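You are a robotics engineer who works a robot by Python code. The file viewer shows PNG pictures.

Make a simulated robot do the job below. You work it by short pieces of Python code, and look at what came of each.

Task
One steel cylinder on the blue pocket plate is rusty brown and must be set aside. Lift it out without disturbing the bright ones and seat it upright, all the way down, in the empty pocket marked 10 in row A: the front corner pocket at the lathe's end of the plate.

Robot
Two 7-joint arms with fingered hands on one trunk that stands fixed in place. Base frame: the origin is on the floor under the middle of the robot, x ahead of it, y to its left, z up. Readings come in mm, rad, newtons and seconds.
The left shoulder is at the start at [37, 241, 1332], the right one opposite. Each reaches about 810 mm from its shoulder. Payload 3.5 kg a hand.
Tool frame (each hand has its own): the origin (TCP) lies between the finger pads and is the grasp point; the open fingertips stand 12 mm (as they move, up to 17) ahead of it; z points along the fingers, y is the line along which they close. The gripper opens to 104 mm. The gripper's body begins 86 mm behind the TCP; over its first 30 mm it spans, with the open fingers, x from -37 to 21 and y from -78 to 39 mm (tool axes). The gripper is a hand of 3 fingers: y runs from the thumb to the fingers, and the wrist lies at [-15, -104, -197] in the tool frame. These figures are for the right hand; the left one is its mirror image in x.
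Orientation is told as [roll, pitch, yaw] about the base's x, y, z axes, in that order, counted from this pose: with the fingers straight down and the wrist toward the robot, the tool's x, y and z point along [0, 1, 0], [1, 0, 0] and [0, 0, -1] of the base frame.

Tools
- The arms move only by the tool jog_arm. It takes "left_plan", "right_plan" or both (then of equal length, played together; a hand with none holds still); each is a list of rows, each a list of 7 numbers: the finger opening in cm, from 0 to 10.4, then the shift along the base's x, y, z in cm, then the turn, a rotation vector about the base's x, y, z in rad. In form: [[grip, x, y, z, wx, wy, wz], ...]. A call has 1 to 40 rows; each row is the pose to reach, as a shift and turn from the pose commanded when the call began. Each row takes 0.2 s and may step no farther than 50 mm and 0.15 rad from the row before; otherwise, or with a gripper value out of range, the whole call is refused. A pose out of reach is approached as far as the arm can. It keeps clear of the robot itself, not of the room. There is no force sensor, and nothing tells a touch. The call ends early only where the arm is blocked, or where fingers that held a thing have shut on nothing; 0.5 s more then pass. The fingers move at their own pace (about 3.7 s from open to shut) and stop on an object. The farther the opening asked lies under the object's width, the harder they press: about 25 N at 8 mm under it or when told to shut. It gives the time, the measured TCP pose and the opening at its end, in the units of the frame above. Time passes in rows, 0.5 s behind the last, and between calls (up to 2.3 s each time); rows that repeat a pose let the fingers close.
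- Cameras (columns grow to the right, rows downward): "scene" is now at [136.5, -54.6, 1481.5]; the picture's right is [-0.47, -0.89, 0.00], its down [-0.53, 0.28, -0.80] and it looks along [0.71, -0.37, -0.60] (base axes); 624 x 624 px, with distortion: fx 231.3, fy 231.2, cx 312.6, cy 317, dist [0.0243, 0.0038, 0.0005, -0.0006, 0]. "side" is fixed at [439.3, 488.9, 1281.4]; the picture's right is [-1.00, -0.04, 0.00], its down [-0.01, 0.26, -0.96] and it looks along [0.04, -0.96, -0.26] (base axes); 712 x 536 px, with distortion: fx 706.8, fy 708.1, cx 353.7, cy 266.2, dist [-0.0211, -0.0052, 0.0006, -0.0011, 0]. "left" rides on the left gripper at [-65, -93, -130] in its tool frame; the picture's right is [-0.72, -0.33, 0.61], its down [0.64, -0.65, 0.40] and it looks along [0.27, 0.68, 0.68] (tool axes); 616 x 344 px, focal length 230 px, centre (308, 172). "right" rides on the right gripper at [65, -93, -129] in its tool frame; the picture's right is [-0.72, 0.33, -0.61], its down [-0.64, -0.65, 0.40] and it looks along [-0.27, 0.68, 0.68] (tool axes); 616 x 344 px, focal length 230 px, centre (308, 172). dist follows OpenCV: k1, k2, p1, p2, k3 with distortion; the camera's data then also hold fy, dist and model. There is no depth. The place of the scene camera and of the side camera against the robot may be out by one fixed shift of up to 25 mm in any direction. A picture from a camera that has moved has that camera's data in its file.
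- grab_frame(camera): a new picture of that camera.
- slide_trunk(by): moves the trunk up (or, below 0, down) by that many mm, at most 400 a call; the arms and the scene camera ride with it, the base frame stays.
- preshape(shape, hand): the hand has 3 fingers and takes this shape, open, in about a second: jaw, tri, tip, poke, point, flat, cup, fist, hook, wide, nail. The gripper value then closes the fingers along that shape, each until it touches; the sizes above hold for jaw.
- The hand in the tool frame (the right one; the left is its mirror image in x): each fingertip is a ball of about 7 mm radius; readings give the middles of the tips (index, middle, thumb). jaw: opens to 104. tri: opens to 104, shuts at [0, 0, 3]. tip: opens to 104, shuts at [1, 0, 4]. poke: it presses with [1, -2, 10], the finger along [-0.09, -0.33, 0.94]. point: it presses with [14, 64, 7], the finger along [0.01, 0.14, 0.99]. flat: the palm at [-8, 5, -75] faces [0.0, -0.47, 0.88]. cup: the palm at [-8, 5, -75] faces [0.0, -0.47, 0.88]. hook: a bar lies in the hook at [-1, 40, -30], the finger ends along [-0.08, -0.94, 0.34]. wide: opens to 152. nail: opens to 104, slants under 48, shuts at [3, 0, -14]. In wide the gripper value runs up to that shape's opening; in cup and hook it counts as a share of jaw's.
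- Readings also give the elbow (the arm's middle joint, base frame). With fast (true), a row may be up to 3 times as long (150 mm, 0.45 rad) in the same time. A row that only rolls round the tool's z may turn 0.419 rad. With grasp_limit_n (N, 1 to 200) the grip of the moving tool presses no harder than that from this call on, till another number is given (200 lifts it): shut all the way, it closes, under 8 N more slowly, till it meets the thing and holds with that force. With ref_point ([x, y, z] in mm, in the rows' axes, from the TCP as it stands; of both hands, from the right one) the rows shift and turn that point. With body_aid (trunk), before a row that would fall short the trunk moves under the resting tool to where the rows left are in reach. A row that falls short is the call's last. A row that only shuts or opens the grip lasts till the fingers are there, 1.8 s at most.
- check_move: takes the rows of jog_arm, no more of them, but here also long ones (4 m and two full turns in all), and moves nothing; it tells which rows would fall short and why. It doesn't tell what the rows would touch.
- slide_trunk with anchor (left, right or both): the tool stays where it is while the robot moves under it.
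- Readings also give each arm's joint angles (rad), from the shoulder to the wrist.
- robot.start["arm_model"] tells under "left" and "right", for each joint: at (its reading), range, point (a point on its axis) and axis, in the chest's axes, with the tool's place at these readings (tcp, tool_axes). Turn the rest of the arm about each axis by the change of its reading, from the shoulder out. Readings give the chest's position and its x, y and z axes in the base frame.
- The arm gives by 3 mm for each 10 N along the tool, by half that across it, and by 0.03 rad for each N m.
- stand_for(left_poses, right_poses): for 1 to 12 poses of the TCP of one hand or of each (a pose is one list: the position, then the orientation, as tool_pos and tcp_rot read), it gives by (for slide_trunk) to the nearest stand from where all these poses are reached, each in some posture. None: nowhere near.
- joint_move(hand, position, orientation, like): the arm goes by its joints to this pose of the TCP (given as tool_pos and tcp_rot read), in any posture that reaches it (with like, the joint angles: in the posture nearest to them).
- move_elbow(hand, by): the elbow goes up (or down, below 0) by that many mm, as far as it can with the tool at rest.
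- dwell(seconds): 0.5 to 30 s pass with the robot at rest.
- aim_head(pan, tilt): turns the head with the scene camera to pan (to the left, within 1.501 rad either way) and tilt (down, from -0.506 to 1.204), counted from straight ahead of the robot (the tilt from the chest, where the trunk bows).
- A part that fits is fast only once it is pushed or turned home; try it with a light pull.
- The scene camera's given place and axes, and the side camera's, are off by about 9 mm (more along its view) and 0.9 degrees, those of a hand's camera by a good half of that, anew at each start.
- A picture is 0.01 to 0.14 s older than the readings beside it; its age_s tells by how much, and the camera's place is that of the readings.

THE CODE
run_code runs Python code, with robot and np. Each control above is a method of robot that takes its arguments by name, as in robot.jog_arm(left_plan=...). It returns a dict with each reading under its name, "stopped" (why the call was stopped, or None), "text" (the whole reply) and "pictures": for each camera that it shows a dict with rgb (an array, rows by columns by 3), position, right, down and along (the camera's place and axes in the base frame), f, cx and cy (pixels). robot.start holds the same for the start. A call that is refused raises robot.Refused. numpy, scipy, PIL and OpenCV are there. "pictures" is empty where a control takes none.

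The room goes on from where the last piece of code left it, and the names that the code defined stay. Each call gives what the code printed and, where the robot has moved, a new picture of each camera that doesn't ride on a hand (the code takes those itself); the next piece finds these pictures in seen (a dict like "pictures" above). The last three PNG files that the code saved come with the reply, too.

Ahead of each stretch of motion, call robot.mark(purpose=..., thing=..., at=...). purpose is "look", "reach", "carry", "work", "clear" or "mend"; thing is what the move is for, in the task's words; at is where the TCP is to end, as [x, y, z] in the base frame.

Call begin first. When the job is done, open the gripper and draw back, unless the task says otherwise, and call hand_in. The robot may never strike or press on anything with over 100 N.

Request:
begin()

```text
The code runs in /workdir/runs/start0.
clock: 0.0
left_tool_pos: [567.5, 26.4, 1188.4]
left_tcp_rot: [-0.001, 0.0, 0.0]
left_grip_width: 103.6
left_shape: jaw
left_fingertips: [[-6.0, 57.8, 3.5], [11.0, 58.7, 3.9], [0.0, -58.4, 2.8]]
left_joint angles: [1.407, 0.175, -1.08, 1.45, 0.696, -1.674, 1.009]
left_elbow: [334.6, 269.0, 1283.0]
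right_tool_pos: [381.7, -366.1, 1197.1]
right_tcp_rot: [0.0, -0.002, 0.0]
right_grip_width: 103.7
right_shape: jaw
right_fingertips: [[5.6, 57.6, 3.4], [-11.6, 58.9, 3.8], [0.0, -58.4, 2.3]]
right_joint angles: [0.225, 1.356, 0.195, 2.32, 1.237, -1.499, 0.689]
right_elbow: [74.8, -534.8, 1279.2]
trunk travel left (down, up): [-427.0, 327.0]
chest position: [17.0, -0.2, 1334.9]
chest axes: [[0.9988, -0.0004, -0.0483], [0.0004, 1.0, 0.0], [0.0483, 0.0, 0.9988]]
head pan, tilt: [-0.483, 0.639]
at 0 s; pictures: scene, side
```

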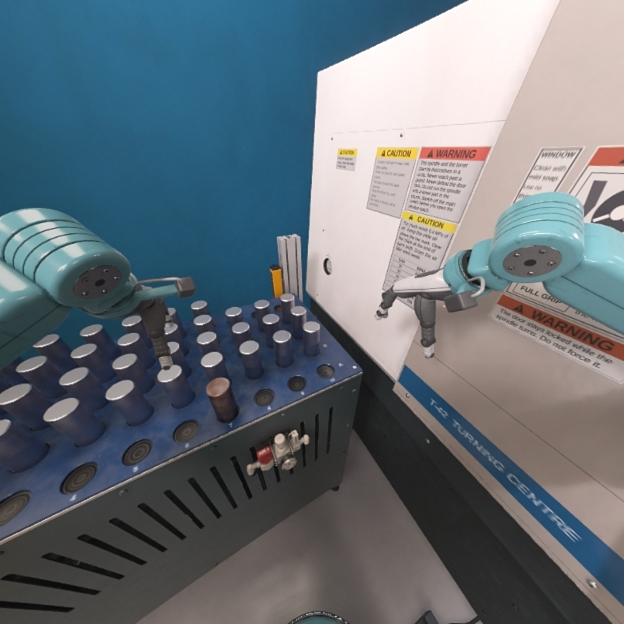

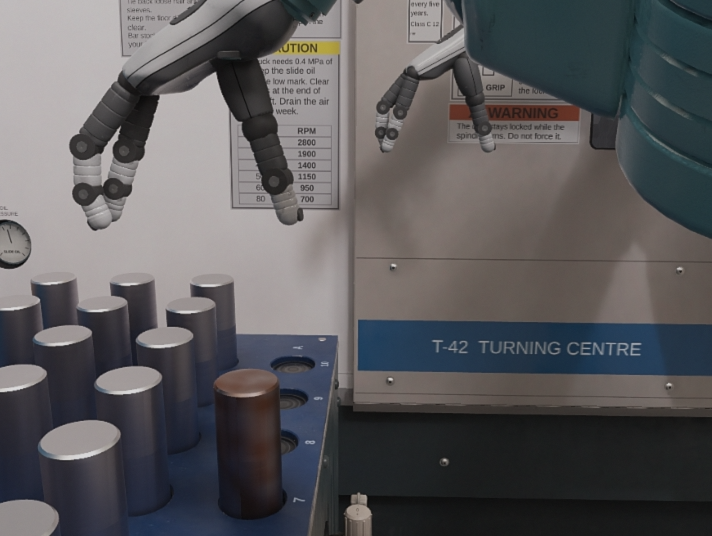

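```python
from PIL import Image
import cv2
S=robot.start
print(S.keys())
for k,v in S['pictures'].items():
    print(k,{a:(b if a!='rgb' else b.shape) for a,b in v.items()})
print(S['arm_model'])
def up(rgb,box,s,name):
    x0,y0,x1,y1=box
    im=Image.fromarray(np.asarray(rgb,dtype=np.uint8)).crop(box).resize(((x1-x0)*s,(y1-y0)*s),Image.BICUBIC); im.save(name)
sc=S['pictures']['scene']; sd=S['pictures']['side']
up(sc['rgb'],(170,280,380,460),5,'a.png')
L=robot.grab_frame(camera='left'); 
print(L['text'])
lp=L['pictures']['left']
print({a:(b if a!='rgb' else b.shape) for a,b in lp.items()})
up(lp['rgb'],(0,0,616,344),2,'b.png')
up(sd['rgb'],(150,250,400,536),4,'c.png')
```

```text
dict_keys(['stopped', 'text', 'clock', 'left_tool_pos', 'left_tcp_rot', 'left_grip_width', 'left_shape', 'left_fingertips', 'left_joint angles', 'left_elbow', 'right_tool_pos', 'right_tcp_rot', 'right_grip_width', 'right_shape', 'right_fingertips', 'right_joint angles', 'right_elbow', 'trunk travel left (down, up)', 'chest position', 'chest axes', 'head pan, tilt', 'pictures', 'arm_model'])
scene {'position': array([ 136.5,  -54.6, 1481.5]), 'right': array([-0.4655, -0.8851,  0.    ]), 'down': array([-0.5278,  0.2776, -0.8027]), 'along': array([ 0.7105, -0.3736, -0.5963]), 'f': 231.3, 'cx': 312.6, 'cy': 317.0, 'fy': 231.2, 'dist': array([ 0.0243,  0.0038,  0.0005, -0.0006,  0.    ]), 'model': 'radial', 'age_s': 0.025, 'rgb': (624, 624, 3)}
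right {'position': array([ 286.6, -299.1, 1327.4]), 'right': array([ 0.326 , -0.7206,  0.6119]), 'down': array([-0.6535, -0.6395, -0.4051]), 'along': array([ 0.6832, -0.2678, -0.6794]), 'f': 229.5, 'cx': 308.0, 'cy': 172.0, 'age_s': 0.021, 'rgb': (344, 616, 3)}
left {'position': array([ 473.2,  -36.9, 1319. ]), 'right': array([-0.3255, -0.7195, -0.6135]), 'down': array([-0.6526,  0.6404, -0.4049]), 'along': array([ 0.6842,  0.2686, -0.678 ]), 'f': 229.5, 'cx': 308.0, 'cy': 172.0, 'age_s': 0.023, 'rgb': (344, 616, 3)}
side {'position': array([ 439.3,  488.9, 1281.4]), 'right': array([-0.9992, -0.0405,  0.    ]), 'down': array([-0.0106,  0.2621, -0.965 ]), 'along': array([ 0.0391, -0.9642, -0.2623]), 'f': 706.8, 'cx': 353.7, 'cy': 266.2, 'fy': 708.1, 'dist': array([-0.0211, -0.0052,  0.0006, -0.0011,  0.    ]), 'model': 'radial', 'age_s': 0.085, 'rgb': (536, 712, 3)}
{'left': {'at': [1.40691, 0.17401, -1.07966, 1.45019, 0.69726, -1.6736, 1.00863], 'range': [[-1.15192, 2.96706], [-0.40143, 2.56563], [-2.56563, 2.56563], [0.03491, 2.51327], [-2.86234, 2.86234], [-2.00713, 2.00713], [-3.00197, 3.00197]], 'point': [[20.0, 173.5, 0.0], [20.0, 240.5, 0.0], [107.9, 256.2, -14.5], [319.6, 267.8, -35.8], [377.1, 200.8, -4.7], [442.0, 41.5, 74.4], [477.1, 41.5, 32.1]], 'axis': [[0.0, -1.0, 0.0], [0.1632, 0.0, 0.9866], [-0.9717, -0.1731, 0.1608], [-0.0634, -0.4645, -0.8833], [-0.3429, 0.8413, -0.4179], [-0.6504, -0.5336, -0.5407], [-0.6391, -0.0004, 0.7691]], 'slides': [False, False, False, False, False, False, False], 'tcp': [555.7, 26.4, -117.7], 'tool_axes': [[-0.0007, 1.0, -0.0001], [0.9989, 0.0007, 0.0476], [0.0476, -0.0001, -0.9989]]}, 'right': {'at': [0.22445, 1.3556, 0.19548, 2.31954, 1.23761, -1.49906, 0.68923], 'range': [[-1.15192, 2.96706], [-0.40143, 2.56563], [-2.56563,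 2.56563], [0.03491, 2.51327], [-2.86234, 2.86234], [-2.00713, 2.00713], [-3.00197, 3.00197]], 'point': [[20.0, -173.5, 0.0], [20.0, -240.5, 0.0], [24.3, -328.9, -18.8], [60.6, -536.4, -51.2], [136.2, -501.2, -8.8], [256.9, -381.1, 74.0], [292.1, -381.0, 31.7]], 'axis': [[0.0, -1.0, 0.0], [-0.9749, 0.0, -0.2225], [0.0475, -0.9769, -0.2082], [-0.4027, -0.2095, 0.8911], [0.6373, 0.6346, 0.4372], [0.4892, -0.7715, 0.4068], [0.6396, 0.0002, -0.7687]], 'slides': [False, False, False, False, False, False, False], 'tcp': [370.7, -365.9, -118.0], 'tool_axes': [[-0.0004, 1.0, -0.0001], [0.9988, 0.0004, 0.0482], [0.0482, 0.0, -0.9988]]}}
taken
{'position': array([ 473.2,  -36.9, 1319. ]), 'right': array([-0.3255, -0.7195, -0.6135]), 'down': array([-0.6526,  0.6404, -0.4049]), 'along': array([ 0.6842,  0.2686, -0.678 ]), 'f': 229.5, 'cx': 308.0, 'cy': 172.0, 'age_s': 0.023, 'rgb': (344, 616, 3)}
at 0 s; pictures: a.png, b.png, c.png
```

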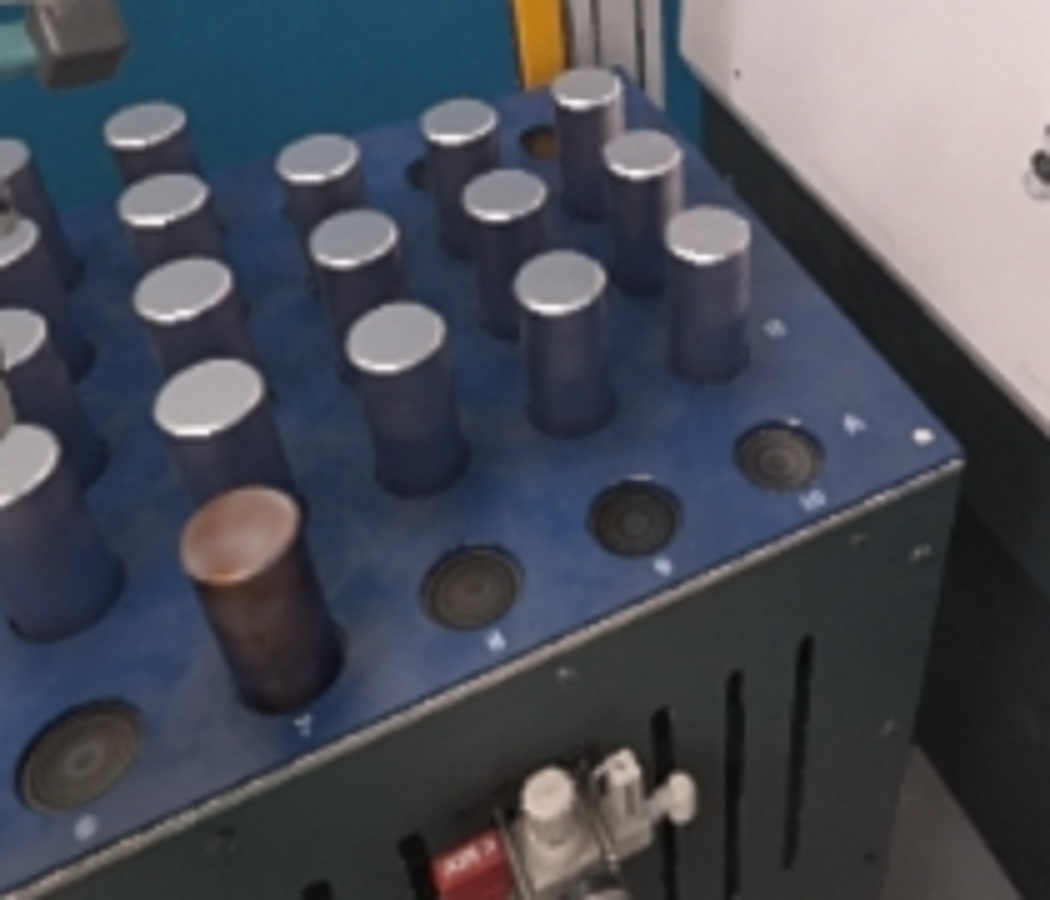

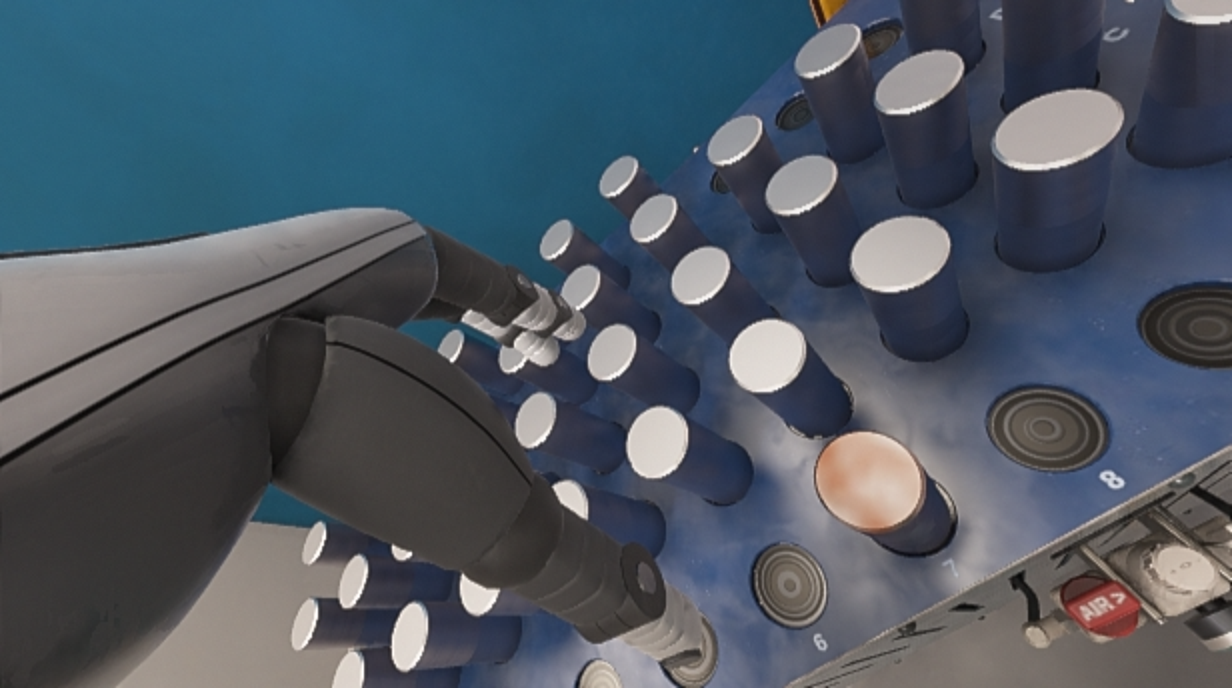

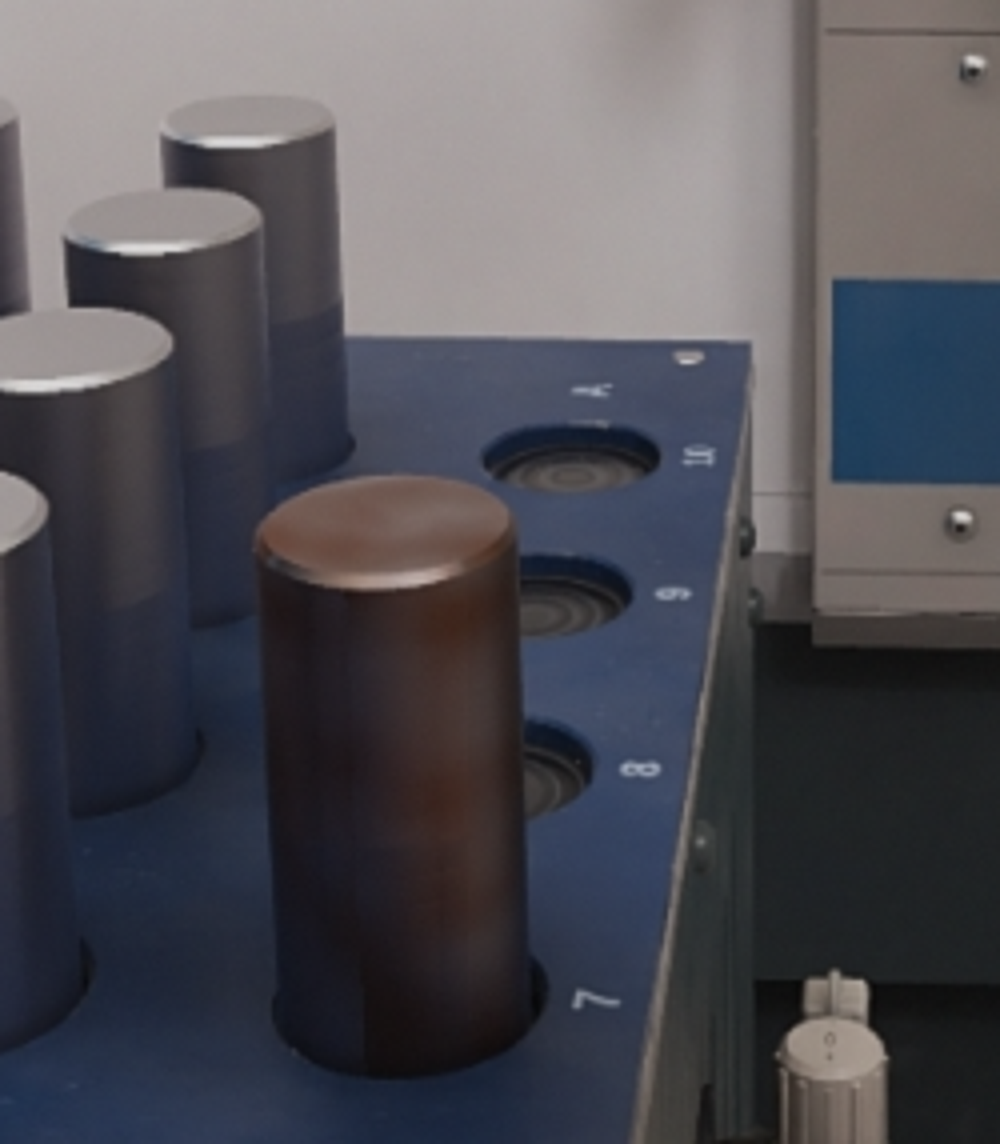

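```python
rp=S['pictures']['right']
up(rp['rgb'],(0,0,616,344),2,'a.png')
def Kd(c):
    K=np.array([[c['f'],0,c['cx']],[0,c.get('fy',c['f']),c['cy']],[0,0,1.]]); d=np.array(c.get('dist',np.zeros(5)),float); return K,d
def Rc(c): return np.array([c['right'],c['down'],c['along']],float)
def ray(c,uv):
    K,d=Kd(c); p=cv2.undistortPoints(np.array([[uv]],float),K,d)[0,0]
    v=Rc(c).T@np.array([p[0],p[1],1]); return np.array(c['position'],float),v/np.linalg.norm(v)
def proj(c,P):
    P=np.atleast_2d(P).astype(float); K,d=Kd(c)
    Q=(P-np.array(c['position']))@Rc(c).T
    return cv2.projectPoints(Q.reshape(-1,1,3),np.zeros(3),np.zeros(3),K,d)[0][:,0]
def tri(obs):
    A=np.zeros((3,3));b=np.zeros(3)
    for c,uv in obs:
        o,v=ray(c,uv); M=np.eye(3)-np.outer(v,v);A+=M;b+=M@o
    P=np.linalg.solve(A,b)
    return P,[np.round(proj(c,P)[0]-uv,1) for c,uv in obs]
def onz(c,uv,z):
    o,v=ray(c,uv); return o+v*(z-o[2])/v[2]
s_=lambda x,y:(170+x/5-.5,280+y/5-.5); l_=lambda x,y:(x/2-.5,y/2-.5); d_=lambda x,y:(150+x/4-.5,250+y/4-.5)
print('rust top',tri([(sc,s_(241,533)),(lp,l_(868,480)),(sd,d_(386,527))]))
print('A10',tri([(sc,s_(779,455)),(sd,d_(571,458))]))
print('A9',tri([(sc,s_(634,517)),(lp,l_(1205,323)),(sd,d_(538,595))]))
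print('A8',tri([(sc,s_(471,586)),(lp,l_(1047,429))]))
print('B7',tri([(sc,s_(210,397)),(lp,l_(767,355))]))
print('B8',tri([(sc,s_(396,337)),(lp,l_(900,253)),(sd,(164.5,337))]))
print('B9',tri([(sc,s_(560,281)),(lp,l_(1058,127)),(sd,d_(163,219))]))
print('B10',tri([(sc,s_(707,234)),(sd,d_(247,120))]))
```

```text
rust top (array([ 543.27944453,  -20.54989014, 1041.66068512]), [array([-0. , -5.2]), array([3.9, 6. ]), array([2.3, 7.6])])
A10 (array([ 540.6376332 , -308.94225071,  934.26241495]), [array([-0.6, -2.7]), array([5.1, 4.4])])
A9 (array([ 544.14444212, -215.57540139,  933.8737157 ]), [array([ 0.1, -4.3]), array([5.7, 6.8]), array([0.1, 4.7])])
A8 (array([ 552.61498624, -120.92087706,  906.29051223]), [array([ 1.6, -1.4]), array([-3. ,  3.3])])
B7 (array([686.01704433, -16.39315768, 983.74452987]), [array([ 0.9, -0.4]), array([-1.2,  1.1])])
B8 (array([ 638.6683374 , -118.89117009, 1041.53472887]), [array([ 0.1, -4.6]), array([2.6, 6.4]), array([1.4, 4.7])])
B9 (array([ 639.84923785, -216.68545455, 1041.87758938]), [array([ 0.2, -4.3]), array([1.3, 7.9]), array([1.8, 3.5])])
B10 (array([ 635.51098509, -308.68885591, 1039.85950189]), [array([-0.7, -2.6]), array([4.7, 5.2])])
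at 0 s; pictures: a.png
```

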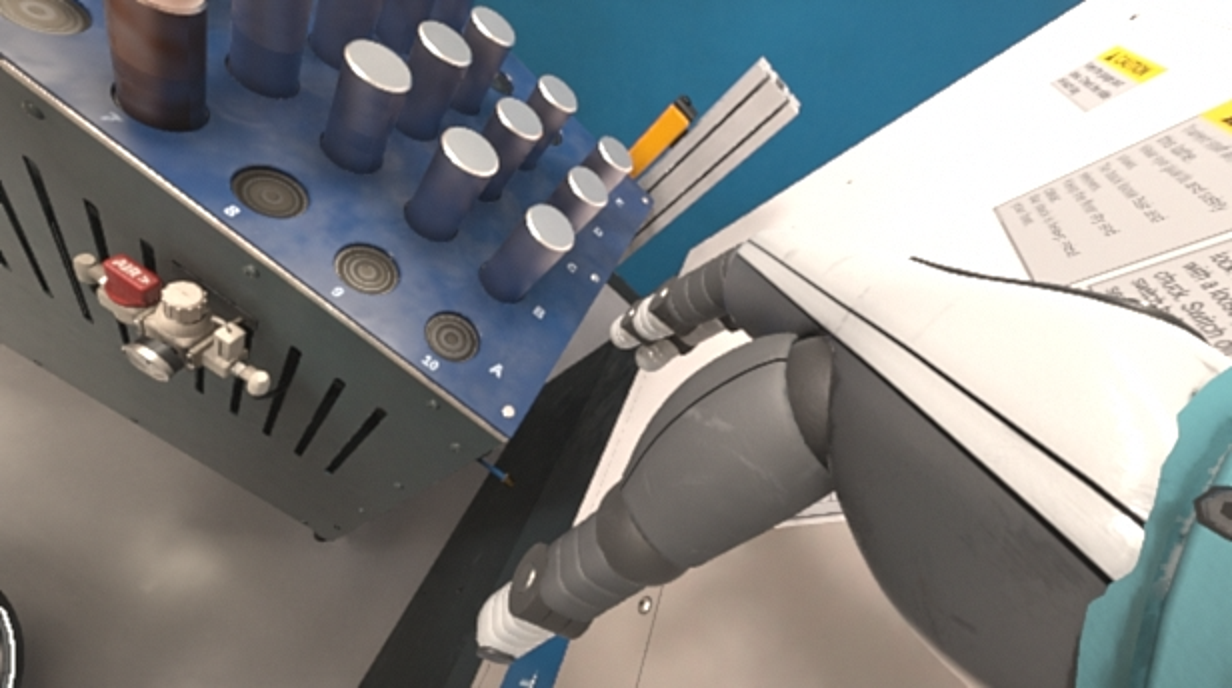

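```python
from scipy.spatial.transform import Rotation as Rot
from PIL import ImageDraw
R0=np.array([[0,1,0],[1,0,0],[0,0,-1.]]).T
def toolR(rpy): return Rot.from_euler('xyz',rpy).as_matrix()@R0
def tips(r,h): return np.array(r[h+'_tool_pos'])+np.array(r[h+'_fingertips'])@toolR(r[h+'_tcp_rot']).T
TL=tips(S,'left');TR=tips(S,'right');print(TL,TR)
def tile(items,name,ncol=3):
    ims=[]
    for c,cen,half,s,marks in items:
        x0=int(round(cen[0]))-half;y0=int(round(cen[1]))-half
        im=Image.fromarray(np.asarray(c['rgb'],dtype=np.uint8)).crop((x0,y0,x0+2*half,y0+2*half)).resize((2*half*s,2*half*s),Image.BICUBIC)
        d=ImageDraw.Draw(im)
        for m in marks:
            x=(m[0]+.5-x0)*s;y=(m[1]+.5-y0)*s; d.ellipse((x-1.5,y-1.5,x+1.5,y+1.5),fill=(255,0,0))
        d.text((2,2),f'{x0},{y0} x{s}',fill=(0,255,0)); ims.append(im)
    w=max(i.width for i in ims);h=max(i.height for i in ims)
    out=Image.new('RGB',(w*min(ncol,len(ims)),h*((len(ims)+ncol-1)//ncol)))
    for k,i in enumerate(ims): out.paste(i,((k%ncol)*w,(k//ncol)*h))
    out.save(name)
def sph(c,P,r=7,n=24):
    v=P-np.array(c['position']);v/=np.linalg.norm(v);a=np.cross(v,[0,0,1]);a/=np.linalg.norm(a);b=np.cross(v,a)
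    t=np.linspace(0,2*np.pi,n,endpoint=False)
    return proj(c,P+r*(np.cos(t)[:,None]*a+np.sin(t)[:,None]*b))
it=[]
for c,T,half,s in[(sd,TL,40,5),(sd,TR,20,10),(sc,TR,20,10),(sc,TL,20,10),(lp,TL,40,5),(rp,TR,40,5)]:
    p=proj(c,T); m=np.vstack([sph(c,t) for t in T])
    it+= [(c,p[:2].mean(0),half,s,m),(c,p[2],half,s,m)]
tile(it[:6],'a.png');tile(it[6:],'b.png')
```

```text
[[ 625.3          20.396503   1184.90600175]
 [ 626.2          37.3960945  1184.48900195]
 [ 509.1          26.3972     1185.6000014 ]] [[ 439.3066848  -360.5        1193.81520672]
 [ 440.60748219 -377.7        1193.41780752]
 [ 323.3047168  -366.1        1194.68320468]]
at 0 s; pictures: a.png, b.png
```

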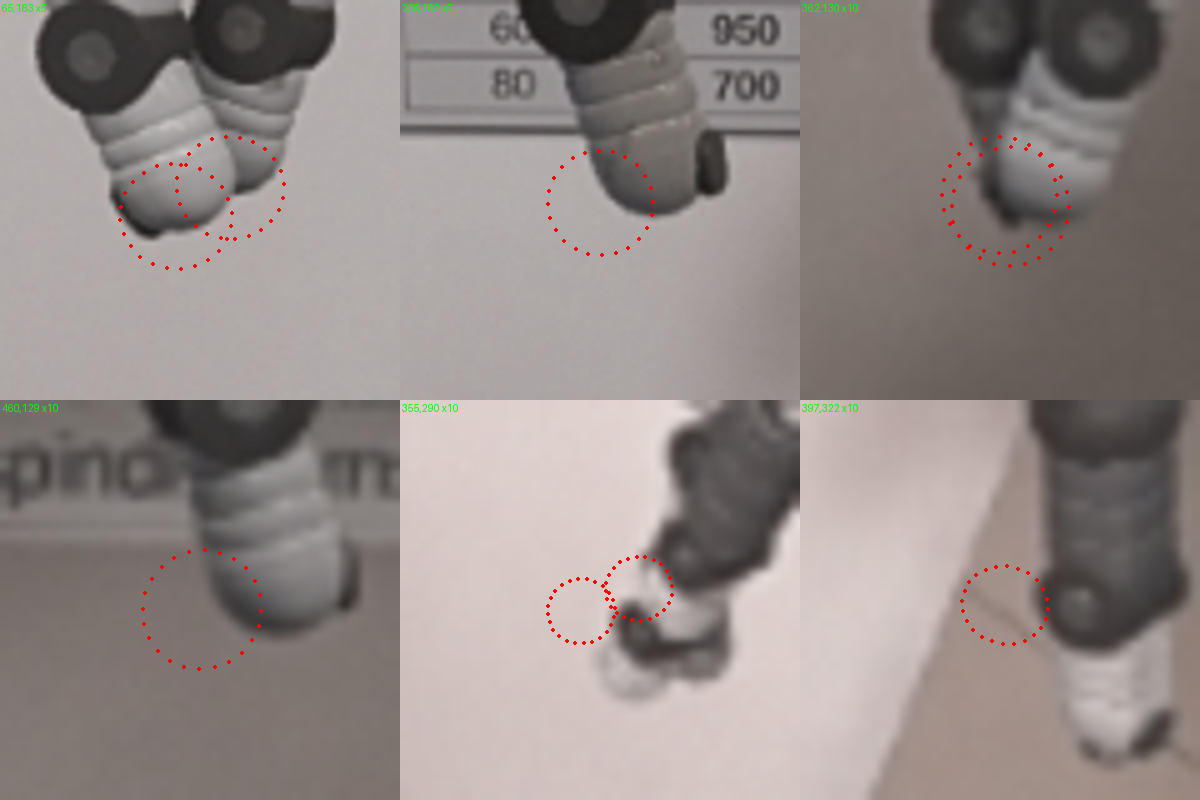

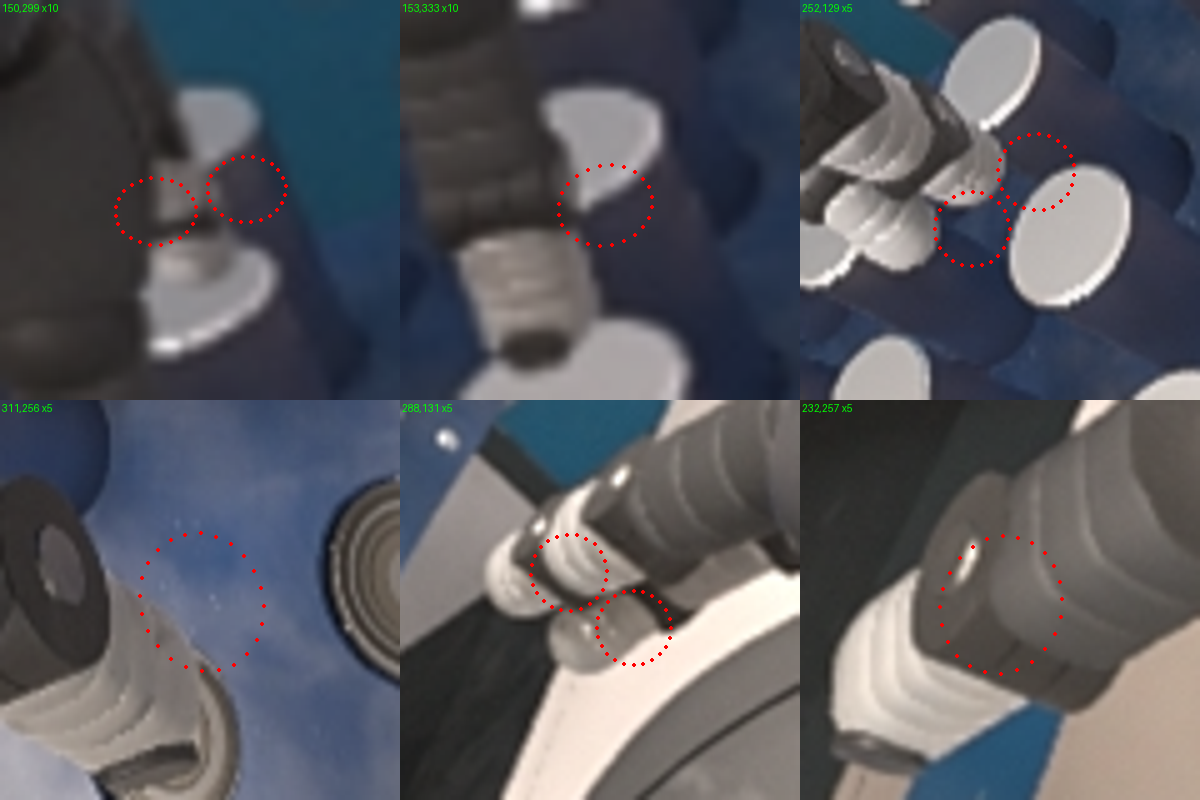

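```python
from scipy.optimize import least_squares
def tp(k,x,y):
    c,cen,half,s,_=it[k]; x0=int(round(cen[0]))-half;y0=int(round(cen[1]))-half
    return np.array([x0+(x%400)/s-.5,y0+(y%400)/s-.5])
tipobs=[('side',TL[1],tp(0,175,172)),('side',TL[0],tp(0,232,138)),('side',TL[2],tp(1,657,158)),
('side',TR[0],tp(2,1050,162)),('side',TR[2],tp(3,277,575)),
('scene',TR[0],tp(4,634,666)),('scene',TR[1],tp(4,697,650)),('scene',TR[2],tp(5,1115,725)),
('scene',TL[0],tp(6,190,252)),('scene',TL[2],tp(7,535,318)),
('left',TL[0],tp(8,966,168)),('left',TL[1],tp(8,900,231)),('left',TL[2],tp(9,135,722)),
('right',TR[0],tp(10,524,577)),('right',TR[1],tp(10,588,635)),('right',TR[2],tp(11,895,695))]
cams={'scene':sc,'side':sd,'left':lp,'right':rp}
for n,P,uv in tipobs: print(n,np.round(uv-proj(cams[n],P)[0],1))
# grid obs: (cam,row,col,kind,uv)
r_=l_
g=[('scene',0,7,'t',s_(241,533)),('left',0,7,'t',l_(868,480)),('side',0,7,'t',d_(386,529)),
('scene',0,10,'p',s_(779,455)),('side',0,10,'p',d_(571,458)),('right',0,10,'p',r_(452,336)),
('scene',0,9,'p',s_(634,517)),('right',0,9,'p',r_(366,268)),
('scene',0,8,'p',s_(471,586)),('left',0,8,'p',l_(1047,429)),('right',0,8,'p',r_(269,192)),
('scene',0,6,'p',s_(81,757)),('left',0,6,'p',l_(790,585)),
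('scene',1,7,'t',s_(210,397)),('left',1,7,'t',l_(900,253)),
('left',1,6,'t',l_(767,355)),
('scene',1,8,'t',s_(396,337)),('left',1,8,'t',l_(1058,127)),('side',1,8,'t',(164.5,337)),('right',1,8,'t',r_(377,67)),
('scene',1,9,'t',s_(560,281)),('side',1,9,'t',d_(163,219)),('right',1,9,'t',r_(469,152)),
('scene',1,10,'t',s_(707,234)),('side',1,10,'t',d_(247,120)),('right',1,10,'t',r_(549,228)),
('scene',2,7,'t',s_(184,289)),('left',2,7,'t',l_(802,185)),
('scene',2,8,'t',s_(354,239)),('left',2,8,'t',l_(919,82)),('right',2,8,'t',r_(444,44)),
('scene',2,9,'t',s_(505,195)),('right',2,9,'t',r_(519,119)),
('scene',2,10,'t',s_(643,153)),('right',2,10,'t',r_(587,186)),
('scene',3,7,'t',s_(164,200)),('left',3,7,'t',l_(735,140)),
('scene',3,8,'t',s_(318,159)),('left',3,8,'t',l_(828,51)),('right',3,8,'t',r_(492,26)),
('scene',3,9,'t',s_(460,121)),('right',3,9,'t',r_(557,93)),
('scene',3,10,'t',s_(586,88)),('right',3,10,'t',r_(615,155)),
('side',1,7,'t',(128,380)),('side',1,6,'t',(79,440)),('side',2,10,'t',(132,279)),('side',2,9,'t',(102,303)),('side',2,8,'t',(63,335)),('side',3,10,'t',(53,278))]
def adj(c,p):
    c=dict(c); Rr=Rot.from_rotvec(p[3:6]).as_matrix()
    c['position']=np.array(c['position'])+p[:3]
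    for k in('right','down','along'): c[k]=Rr@np.array(c[k])
    return c
def gp(G,row,col,kind):
    x0,y0,z0,px,py,yaw,h=G[:7]
    u=np.array([np.cos(yaw),np.sin(yaw),0]);v=np.array([np.sin(yaw),-np.cos(yaw),0])
    return np.array([x0,y0,z0+(h if kind=='t' else 0)])+u*row*px+v*(col-7)*py
names=list(cams)
sig={'scene':[15,15,15,.012,.012,.012],'side':[15,15,15,.012,.012,.012],'left':[5,5,5,.007,.007,.007],'right':[5,5,5,.007,.007,.007]}
def res(p):
    C={n:adj(cams[n],p[7+6*i:13+6*i]) for i,n in enumerate(names)}
    r=[]
    for n,row,col,k,uv in g: r+=list((proj(C[n],gp(p,row,col,k))[0]-uv)/.6)
    for n,P,uv in tipobs: r+=list((proj(C[n],P)[0]-uv)/1.5)
    for i,n in enumerate(names): r+=list(p[7+6*i:13+6*i]/sig[n])
    return np.array(r)
p0=np.r_[540,-20,950,90,90,0,90,np.zeros(24)]
sol=least_squares(res,p0,loss='soft_l1',x_scale='jac'); p=sol.x
np.set_printoptions(suppress=True,precision=3,linewidth=150)
print(p[:7]);print(p[7:].reshape(4,6))
rr=res(p)
for k,o in enumerate(g): print(o[:4],rr[2*k:2*k+2]*.6)
print((rr[2*len(g):2*len(g)+2*len(tipobs)]*1.5).reshape(-1,2))
print(np.sqrt(np.diag(np.linalg.inv(sol.jac.T@sol.jac)))[:7])
```

```text
side [-0.3 -8.9]
side [  0.3 -10. ]
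side [11.3 -9. ]
side [ 4.  -4.5]
side [ 7.5 -3.5]
scene [5.3 5.5]
scene [5.8 6.1]
scene [11. 12.]
scene [-5.7  6.2]
scene [-7.1 11.2]
left [-14.1  -0.9]
left [-14.5   0.4]
left [-13.3  24.3]
right [-9.   0.9]
right [-9.2  1.4]
right [-21.4  18.4]
[553.043 -35.426 943.172  91.107  92.113  -0.02  101.013]
[[ 37.228  -6.762  -9.726  -0.004   0.002  -0.018]
 [ 25.711 -30.254 -14.204  -0.005   0.004  -0.025]
 [ 29.935   5.179 -38.212   0.001   0.039   0.198]
 [ 14.332  -7.425  -3.061  -0.005  -0.001  -0.018]]
('scene', 0, 7, 't') [ 0.268 -0.013]
('left', 0, 7, 't') [ 34.781 -10.551]
('side', 0, 7, 't') [0.497 0.22 ]
('scene', 0, 10, 'p') [-0.13   0.401]
('side', 0, 10, 'p') [-0.004 -0.245]
('right', 0, 10, 'p') [-0.124  0.556]
('scene', 0, 9, 'p') [0.027 0.077]
('right', 0, 9, 'p') [0.104 0.533]
('scene', 0, 8, 'p') [ 0.371 -0.152]
('left', 0, 8, 'p') [55.148  0.048]
('right', 0, 8, 'p') [0.196 0.027]
('scene', 0, 6, 'p') [ 0.172 -1.139]
('left', 0, 6, 'p') [  8.473 -20.921]
('scene', 1, 7, 't') [ 0.068 -0.136]
('left', 1, 7, 't') [-31.38   23.913]
('left', 1, 6, 't') [-36.876  11.658]
('scene', 1, 8, 't') [-0.063 -0.216]
('left', 1, 8, 't') [-12.645  34.316]
('side', 1, 8, 't') [-1.055  0.003]
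('right', 1, 8, 't') [ 0.195 -0.554]
('scene', 1, 9, 't') [-0.031  0.298]
('side', 1, 9, 't') [-0.091  0.604]
('right', 1, 9, 't') [-0.04   0.005]
('scene', 1, 10, 't') [-0.052  0.147]
('side', 1, 10, 't') [-0.247  0.284]
('right', 1, 10, 't') [ 0.319 -0.021]
('scene', 2, 7, 't') [ 0.109 -0.293]
('left', 2, 7, 't') [-14.803   6.825]
('scene', 2, 8, 't') [-0.086 -0.039]
('left', 2, 8, 't') [0.062 9.068]
('right', 2, 8, 't') [-0.319 -0.431]
('scene', 2, 9, 't') [-0.007  0.023]
('right', 2, 9, 't') [-0.064 -0.108]
('scene', 2, 10, 't') [-0.252  0.524]
('right', 2, 10, 't') [-0.194  0.324]
('scene', 3, 7, 't') [-0.144 -0.252]
('left', 3, 7, 't') [-3.983 -6.411]
('scene', 3, 8, 't') [ 0.134 -0.072]
('left', 3, 8, 't') [ 7.859 -7.13 ]
('right', 3, 8, 't') [0.376 0.052]
('scene', 3, 9, 't') [-0.17   0.259]
('right', 3, 9, 't') [-0.067  0.256]
('scene', 3, 10, 't') [0.214 0.223]
('right', 3, 10, 't') [ 0.069 -0.113]
('side', 1, 7, 't') [-0.002 -0.303]
('side', 1, 6, 't') [-0.238 -0.929]
('side', 2, 10, 't') [ 0.176 -0.262]
('side', 2, 9, 't') [-0.221  0.543]
('side', 2, 8, 't') [-0.08  0.29]
('side', 3, 10, 't') [ 1.247 -0.294]
[[  0.132   0.578]
 [ -0.203   1.6  ]
 [  4.008   0.338]
 [  0.264  -1.513]
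 [ -0.004  -2.348]
 [  0.367   0.381]
 [  0.032  -0.558]
 [  0.48   -2.564]
 [ -4.935   1.843]
 [ -4.575   2.295]
 [ 13.432 -37.863]
 [  9.24  -37.469]
 [ -1.347  -0.178]
 [ -2.043  -0.219]
 [ -0.714  -0.217]
 [  0.525  -0.315]]
[1.236 2.503 1.729 0.618 0.467 0.006 0.997]
at 0 s; pictures: none, as the robot has not moved
```

```python
g=[o for o in g if not(o[0]=='left' and o[1]>0)]
for uv in [(900,253),(767,355),(1058,127),(802,185),(919,82),(735,140),(828,51),(657,441),(700,275),(611,352),(653,219),(619,176),(558,240),(536,420)]:
    best=min(((np.linalg.norm(proj(lp,gp(p,r,c,'t'))[0]-l_(*uv)),r,c) for r in range(1,5) for c in range(1,11)))
    print(uv,best); g.append(('left',best[1],best[2],'t',l_(*uv)))
sol=least_squares(res,p0,loss='soft_l1',x_scale='jac'); p=sol.x
print(p[:7]);print(p[7:].reshape(4,6))
rr=res(p)
for k,o in enumerate(g): 
    if np.abs(rr[2*k:2*k+2]*.6).max()>.6: print(o[:4],rr[2*k:2*k+2]*.6)
print((rr[2*len(g):2*len(g)+2*len(tipobs)]*1.5).reshape(-1,2))
print(np.sqrt(np.diag(np.linalg.inv(sol.jac.T@sol.jac)))[:7])
```

```text
(900, 253) (np.float64(7.868239397897219), 1, 8)
(767, 355) (np.float64(11.94407971907196), 1, 7)
(1058, 127) (np.float64(5.823850810102433), 1, 9)
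(802, 185) (np.float64(10.166994928457338), 2, 8)
(919, 82) (np.float64(9.389090355816073), 2, 9)
(735, 140) (np.float64(11.585143899550026), 3, 8)
(828, 51) (np.float64(11.034514496412166), 3, 9)
(657, 441) (np.float64(14.694722861133304), 1, 6)
(700, 275) (np.float64(12.301493020259523), 2, 7)
(611, 352) (np.float64(14.58847767663759), 2, 6)
(653, 219) (np.float64(12.580672654069192), 3, 7)
(619, 176) (np.float64(12.23584558318725), 4, 7)
(558, 240) (np.float64(12.574799369079876), 4, 6)
(536, 420) (np.float64(15.519468124516088), 2, 5)
[550.358 -27.373 941.782  91.933  93.165  -0.004 102.721]
[[ 30.324 -10.092  -5.105   0.003   0.001   0.   ]
 [ 14.85  -19.597 -11.979  -0.005   0.002  -0.011]
 [  9.577  -2.247 -17.202  -0.005   0.01   -0.006]
 [ 12.268  -8.315  -1.83   -0.001  -0.004  -0.   ]]
('left', 0, 7, 't') [1.62 0.48]
('side', 0, 7, 't') [0.696 0.153]
('left', 0, 8, 'p') [ 0.183 -1.024]
('scene', 0, 6, 'p') [ 0.263 -0.892]
('left', 0, 6, 'p') [-0.618  0.038]
('side', 1, 8, 't') [-1.029 -0.051]
('right', 1, 8, 't') [ 0.12 -0.78]
('side', 3, 10, 't') [ 1.128 -0.286]
('left', 1, 8, 't') [-0.671 -0.245]
('left', 1, 9, 't') [-0.504  0.689]
('left', 2, 6, 't') [0.8  0.12]
[[ 1.111  0.033]
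 [ 0.789  1.232]
 [-0.805  0.164]
 [ 1.191 -0.773]
 [-0.048 -1.61 ]
 [ 1.174  0.708]
 [ 0.908 -0.186]
 [ 0.153 -2.104]
 [ 0.197  0.737]
 [ 0.237  0.036]
 [-0.365  0.528]
 [-0.794  0.355]
 [-0.67  -4.701]
 [-1.18   1.547]
 [-0.037  1.597]
 [ 0.228 -1.485]]
[0.761 0.837 1.497 0.403 0.337 0.003 0.847]
at 0 s; pictures: none, as the robot has not moved
```

```python
C={n:adj(cams[n],p[7+6*i:13+6*i]) for i,n in enumerate(names)}
z0=p[2];h=p[6]
s=C['side']
print('cyl dia',np.linalg.norm(onz(s,d_(254,540),z0+h-2)-onz(s,d_(519,540),z0+h-2)))
print('pocket dia',np.linalg.norm(onz(s,d_(482,459),z0)-onz(s,d_(660,459),z0)))
def circ(P,r,n=48):
    t=np.linspace(0,2*np.pi,n,endpoint=False); return np.array(P)+r*np.c_[np.cos(t),np.sin(t),0*t]
A10=gp(p,0,10,'p');A7=gp(p,0,7,'p');A8=gp(p,0,8,'p');A9=gp(p,0,9,'p')
print(A7,A10)
print('floor centre A10',tri([(s,d_(572,476)),(C['right'],r_(451,339)),(C['scene'],s_(778,461))]))
print('rust top',tri([(C['scene'],s_(241,533)),(C['left'],l_(868,480)),(s,d_(386,529))]))
print('lathe',tri([(C['scene'],(402,211)),(s,(232,40))]), tri([(C['scene'],(457,224)),(s,(341,41))]),tri([(C['scene'],(327,266)),(s,(10,243))]),tri([(C['scene'],(408,396)),(s,(390,381))]))
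tile([(s,proj(s,A10)[0],30,8,np.vstack([proj(s,circ(A10,25)),proj(s,circ(A10-[0,0,6],25))])),
(C['right'],proj(C['right'],A10)[0],24,10,proj(C['right'],circ(A10,25))),
(C['left'],proj(C['left'],A8)[0],40,6,proj(C['left'],circ(A8,25))),
(C['left'],proj(C['left'],A7+[0,0,50])[0],48,5,np.vstack([proj(C['left'],circ(A7,25)),proj(C['left'],circ(A7+[0,0,h],23.5))])),
(s,proj(s,A7+[0,0,50])[0],80,3,np.vstack([proj(s,circ(A7,25)),proj(s,circ(A7+[0,0,h],23.5))])),
(C['right'],proj(C['right'],A7)[0],40,6,proj(C['right'],circ(A7,25)))],'a.png')
up(sd['rgb'],(0,0,712,536),2,'b.png');up(sc['rgb'],(0,0,624,624),2,'c.png')
```

```text
cyl dia 50.66607326843527
pocket dia 52.61516304045016
[550.358 -27.373 941.782] [ 549.323 -306.867  941.782]
floor centre A10 (array([ 550.039, -307.15 ,  936.419]), [array([-0.7, -0.4]), array([-0.3,  0.1]), array([0.1, 0.1])])
rust top (array([ 551.041,  -27.115, 1044.595]), [array([-0.3, -0.1]), array([0.9, 0. ]), array([-0.3,  0.2])])
lathe (array([ 665.26 , -606.905, 1323.62 ]), [array([0.1, 0.5]), array([-0.5, -0.9])]) (array([ 506.55 , -618.491, 1323.368]), [array([0.2, 0.9]), array([-0.7, -1.3])]) (array([1026.366, -591.904, 1019.753]), [array([0.1, 0.4]), array([-0.7, -1. ])]) (array([ 426.67 , -553.618,  811.148]), [array([-0. , -0.1]), array([0.1, 0.1])])
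at 0 s; pictures: a.png, b.png, c.png
```

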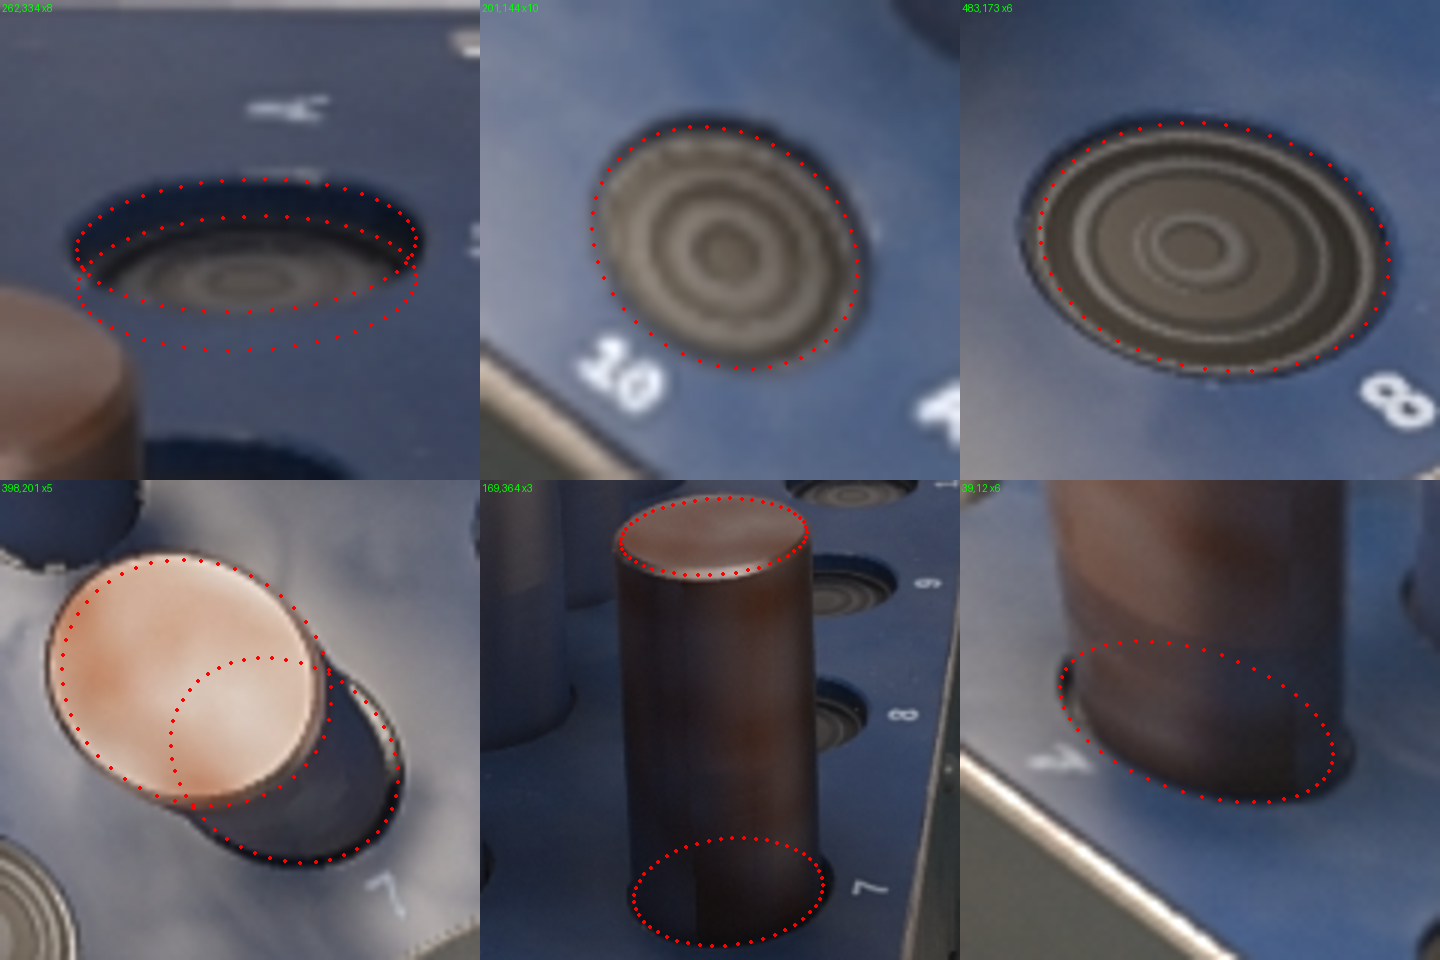

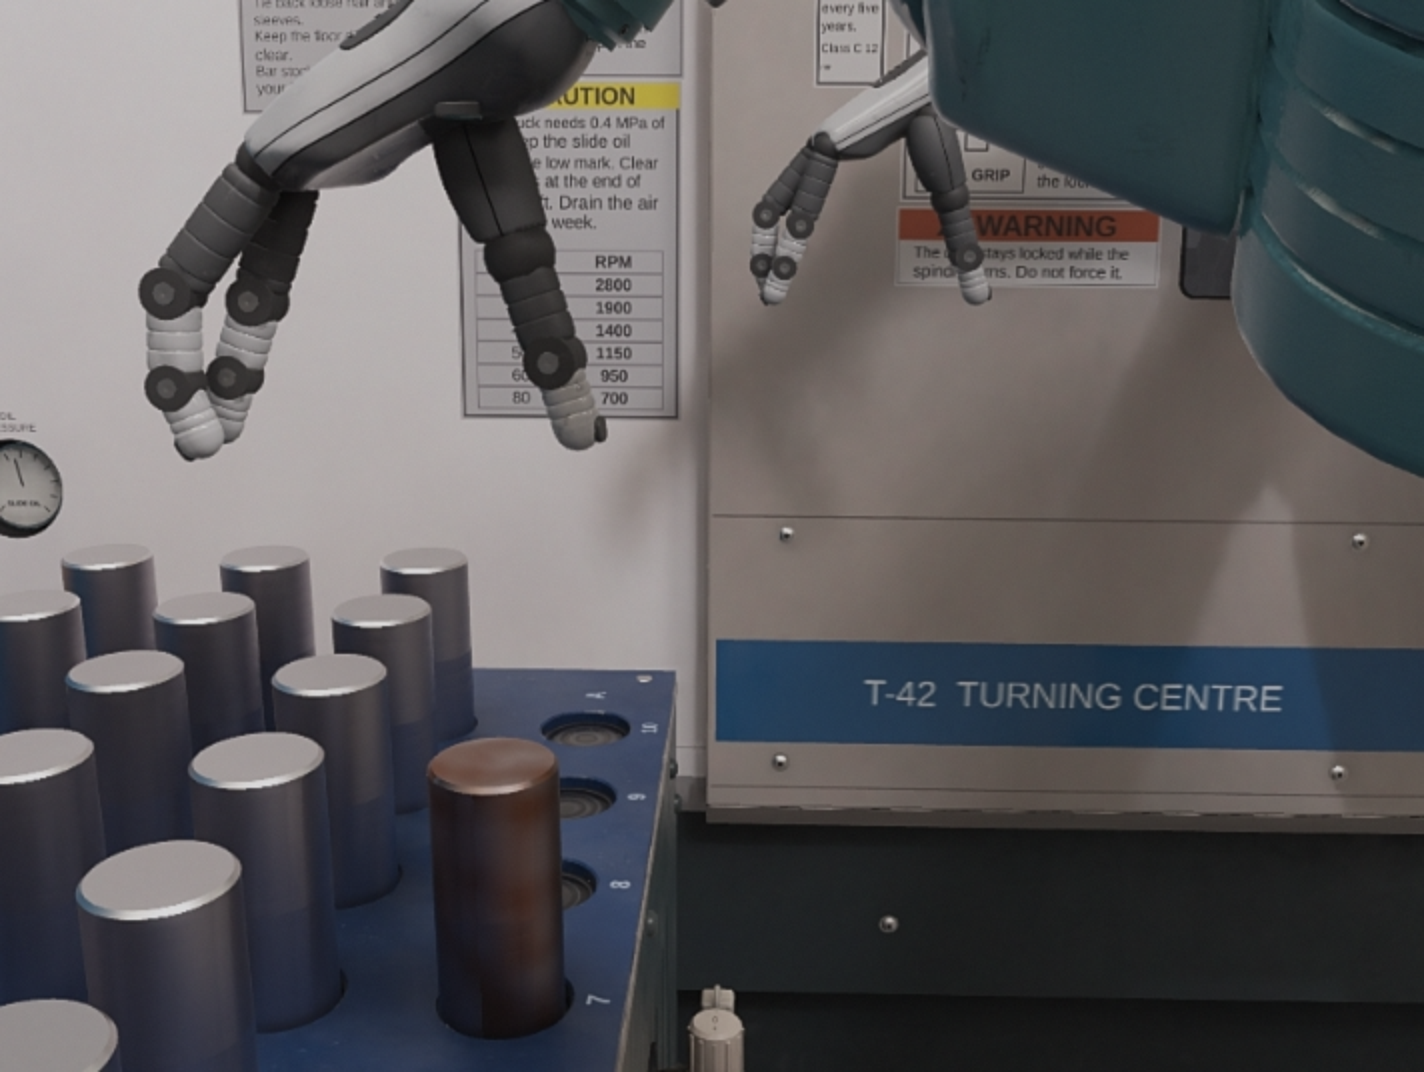

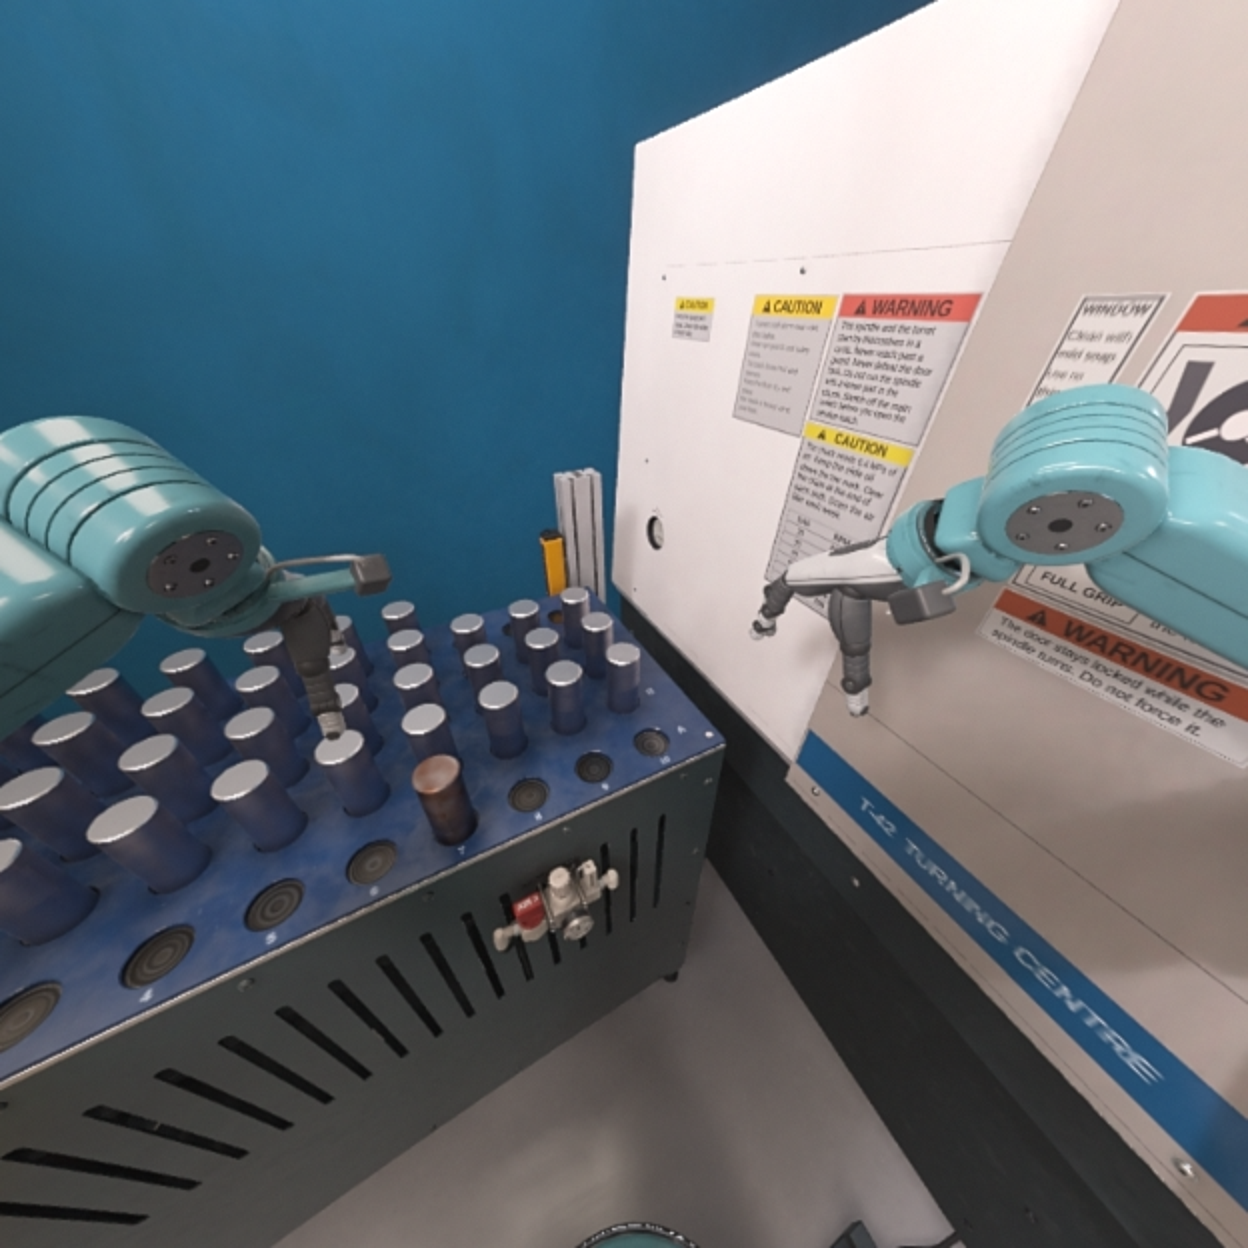

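```python
def ease(n):
    t=np.arange(1,n+1)/n; return t*t*(3-2*t)
YAW=0.6
Rp=np.array(S['right_tool_pos']); tgt=np.array([550.3,-26,1078.])
n=16;e=ease(n);el=np.r_[ease(10),np.ones(n-10)]
d=(tgt-Rp)/10
rplan=[[10.4-3.2*min(1,(i+1)/10),d[0]*a,d[1]*a,d[2]*a**2,0,0,YAW*a] for i,a in enumerate(e)]
lplan=[[10.4,-4.5*a,16.5*a,9*a,0,0,0] for a in el]
print(robot.check_move(left_plan=lplan,right_plan=rplan)['text'])
ext=[[7.2,*((np.array(q)-Rp)/10),0,0,YAW] for q in ([550,-26,1020],[550,-26,1060],[549,-306,1060],[549,-306,1015],[549,-306,1120])]
print(robot.check_move(left_plan=lplan+[lplan[-1]]*5,right_plan=rplan+ext)['text'])
```

```text
every row is in reach
left fingertips at the last pose, as now bent (base frame): [[580.0, 185.0, 1276.0], [581.0, 202.0, 1275.0], [463.0, 191.0, 1277.0]]
right fingertips at the last pose, as now bent (base frame): [[595.0, 12.0, 1075.0], [605.0, -2.0, 1074.0], [502.0, -59.0, 1076.0]]
every row is in reach
left fingertips at the last pose, as now bent (base frame): [[580.0, 185.0, 1276.0], [581.0, 202.0, 1275.0], [463.0, 191.0, 1277.0]]
right fingertips at the last pose, as now bent (base frame): [[594.0, -268.0, 1117.0], [604.0, -282.0, 1116.0], [501.0, -339.0, 1118.0]]
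at 0 s; pictures: scene, side
```

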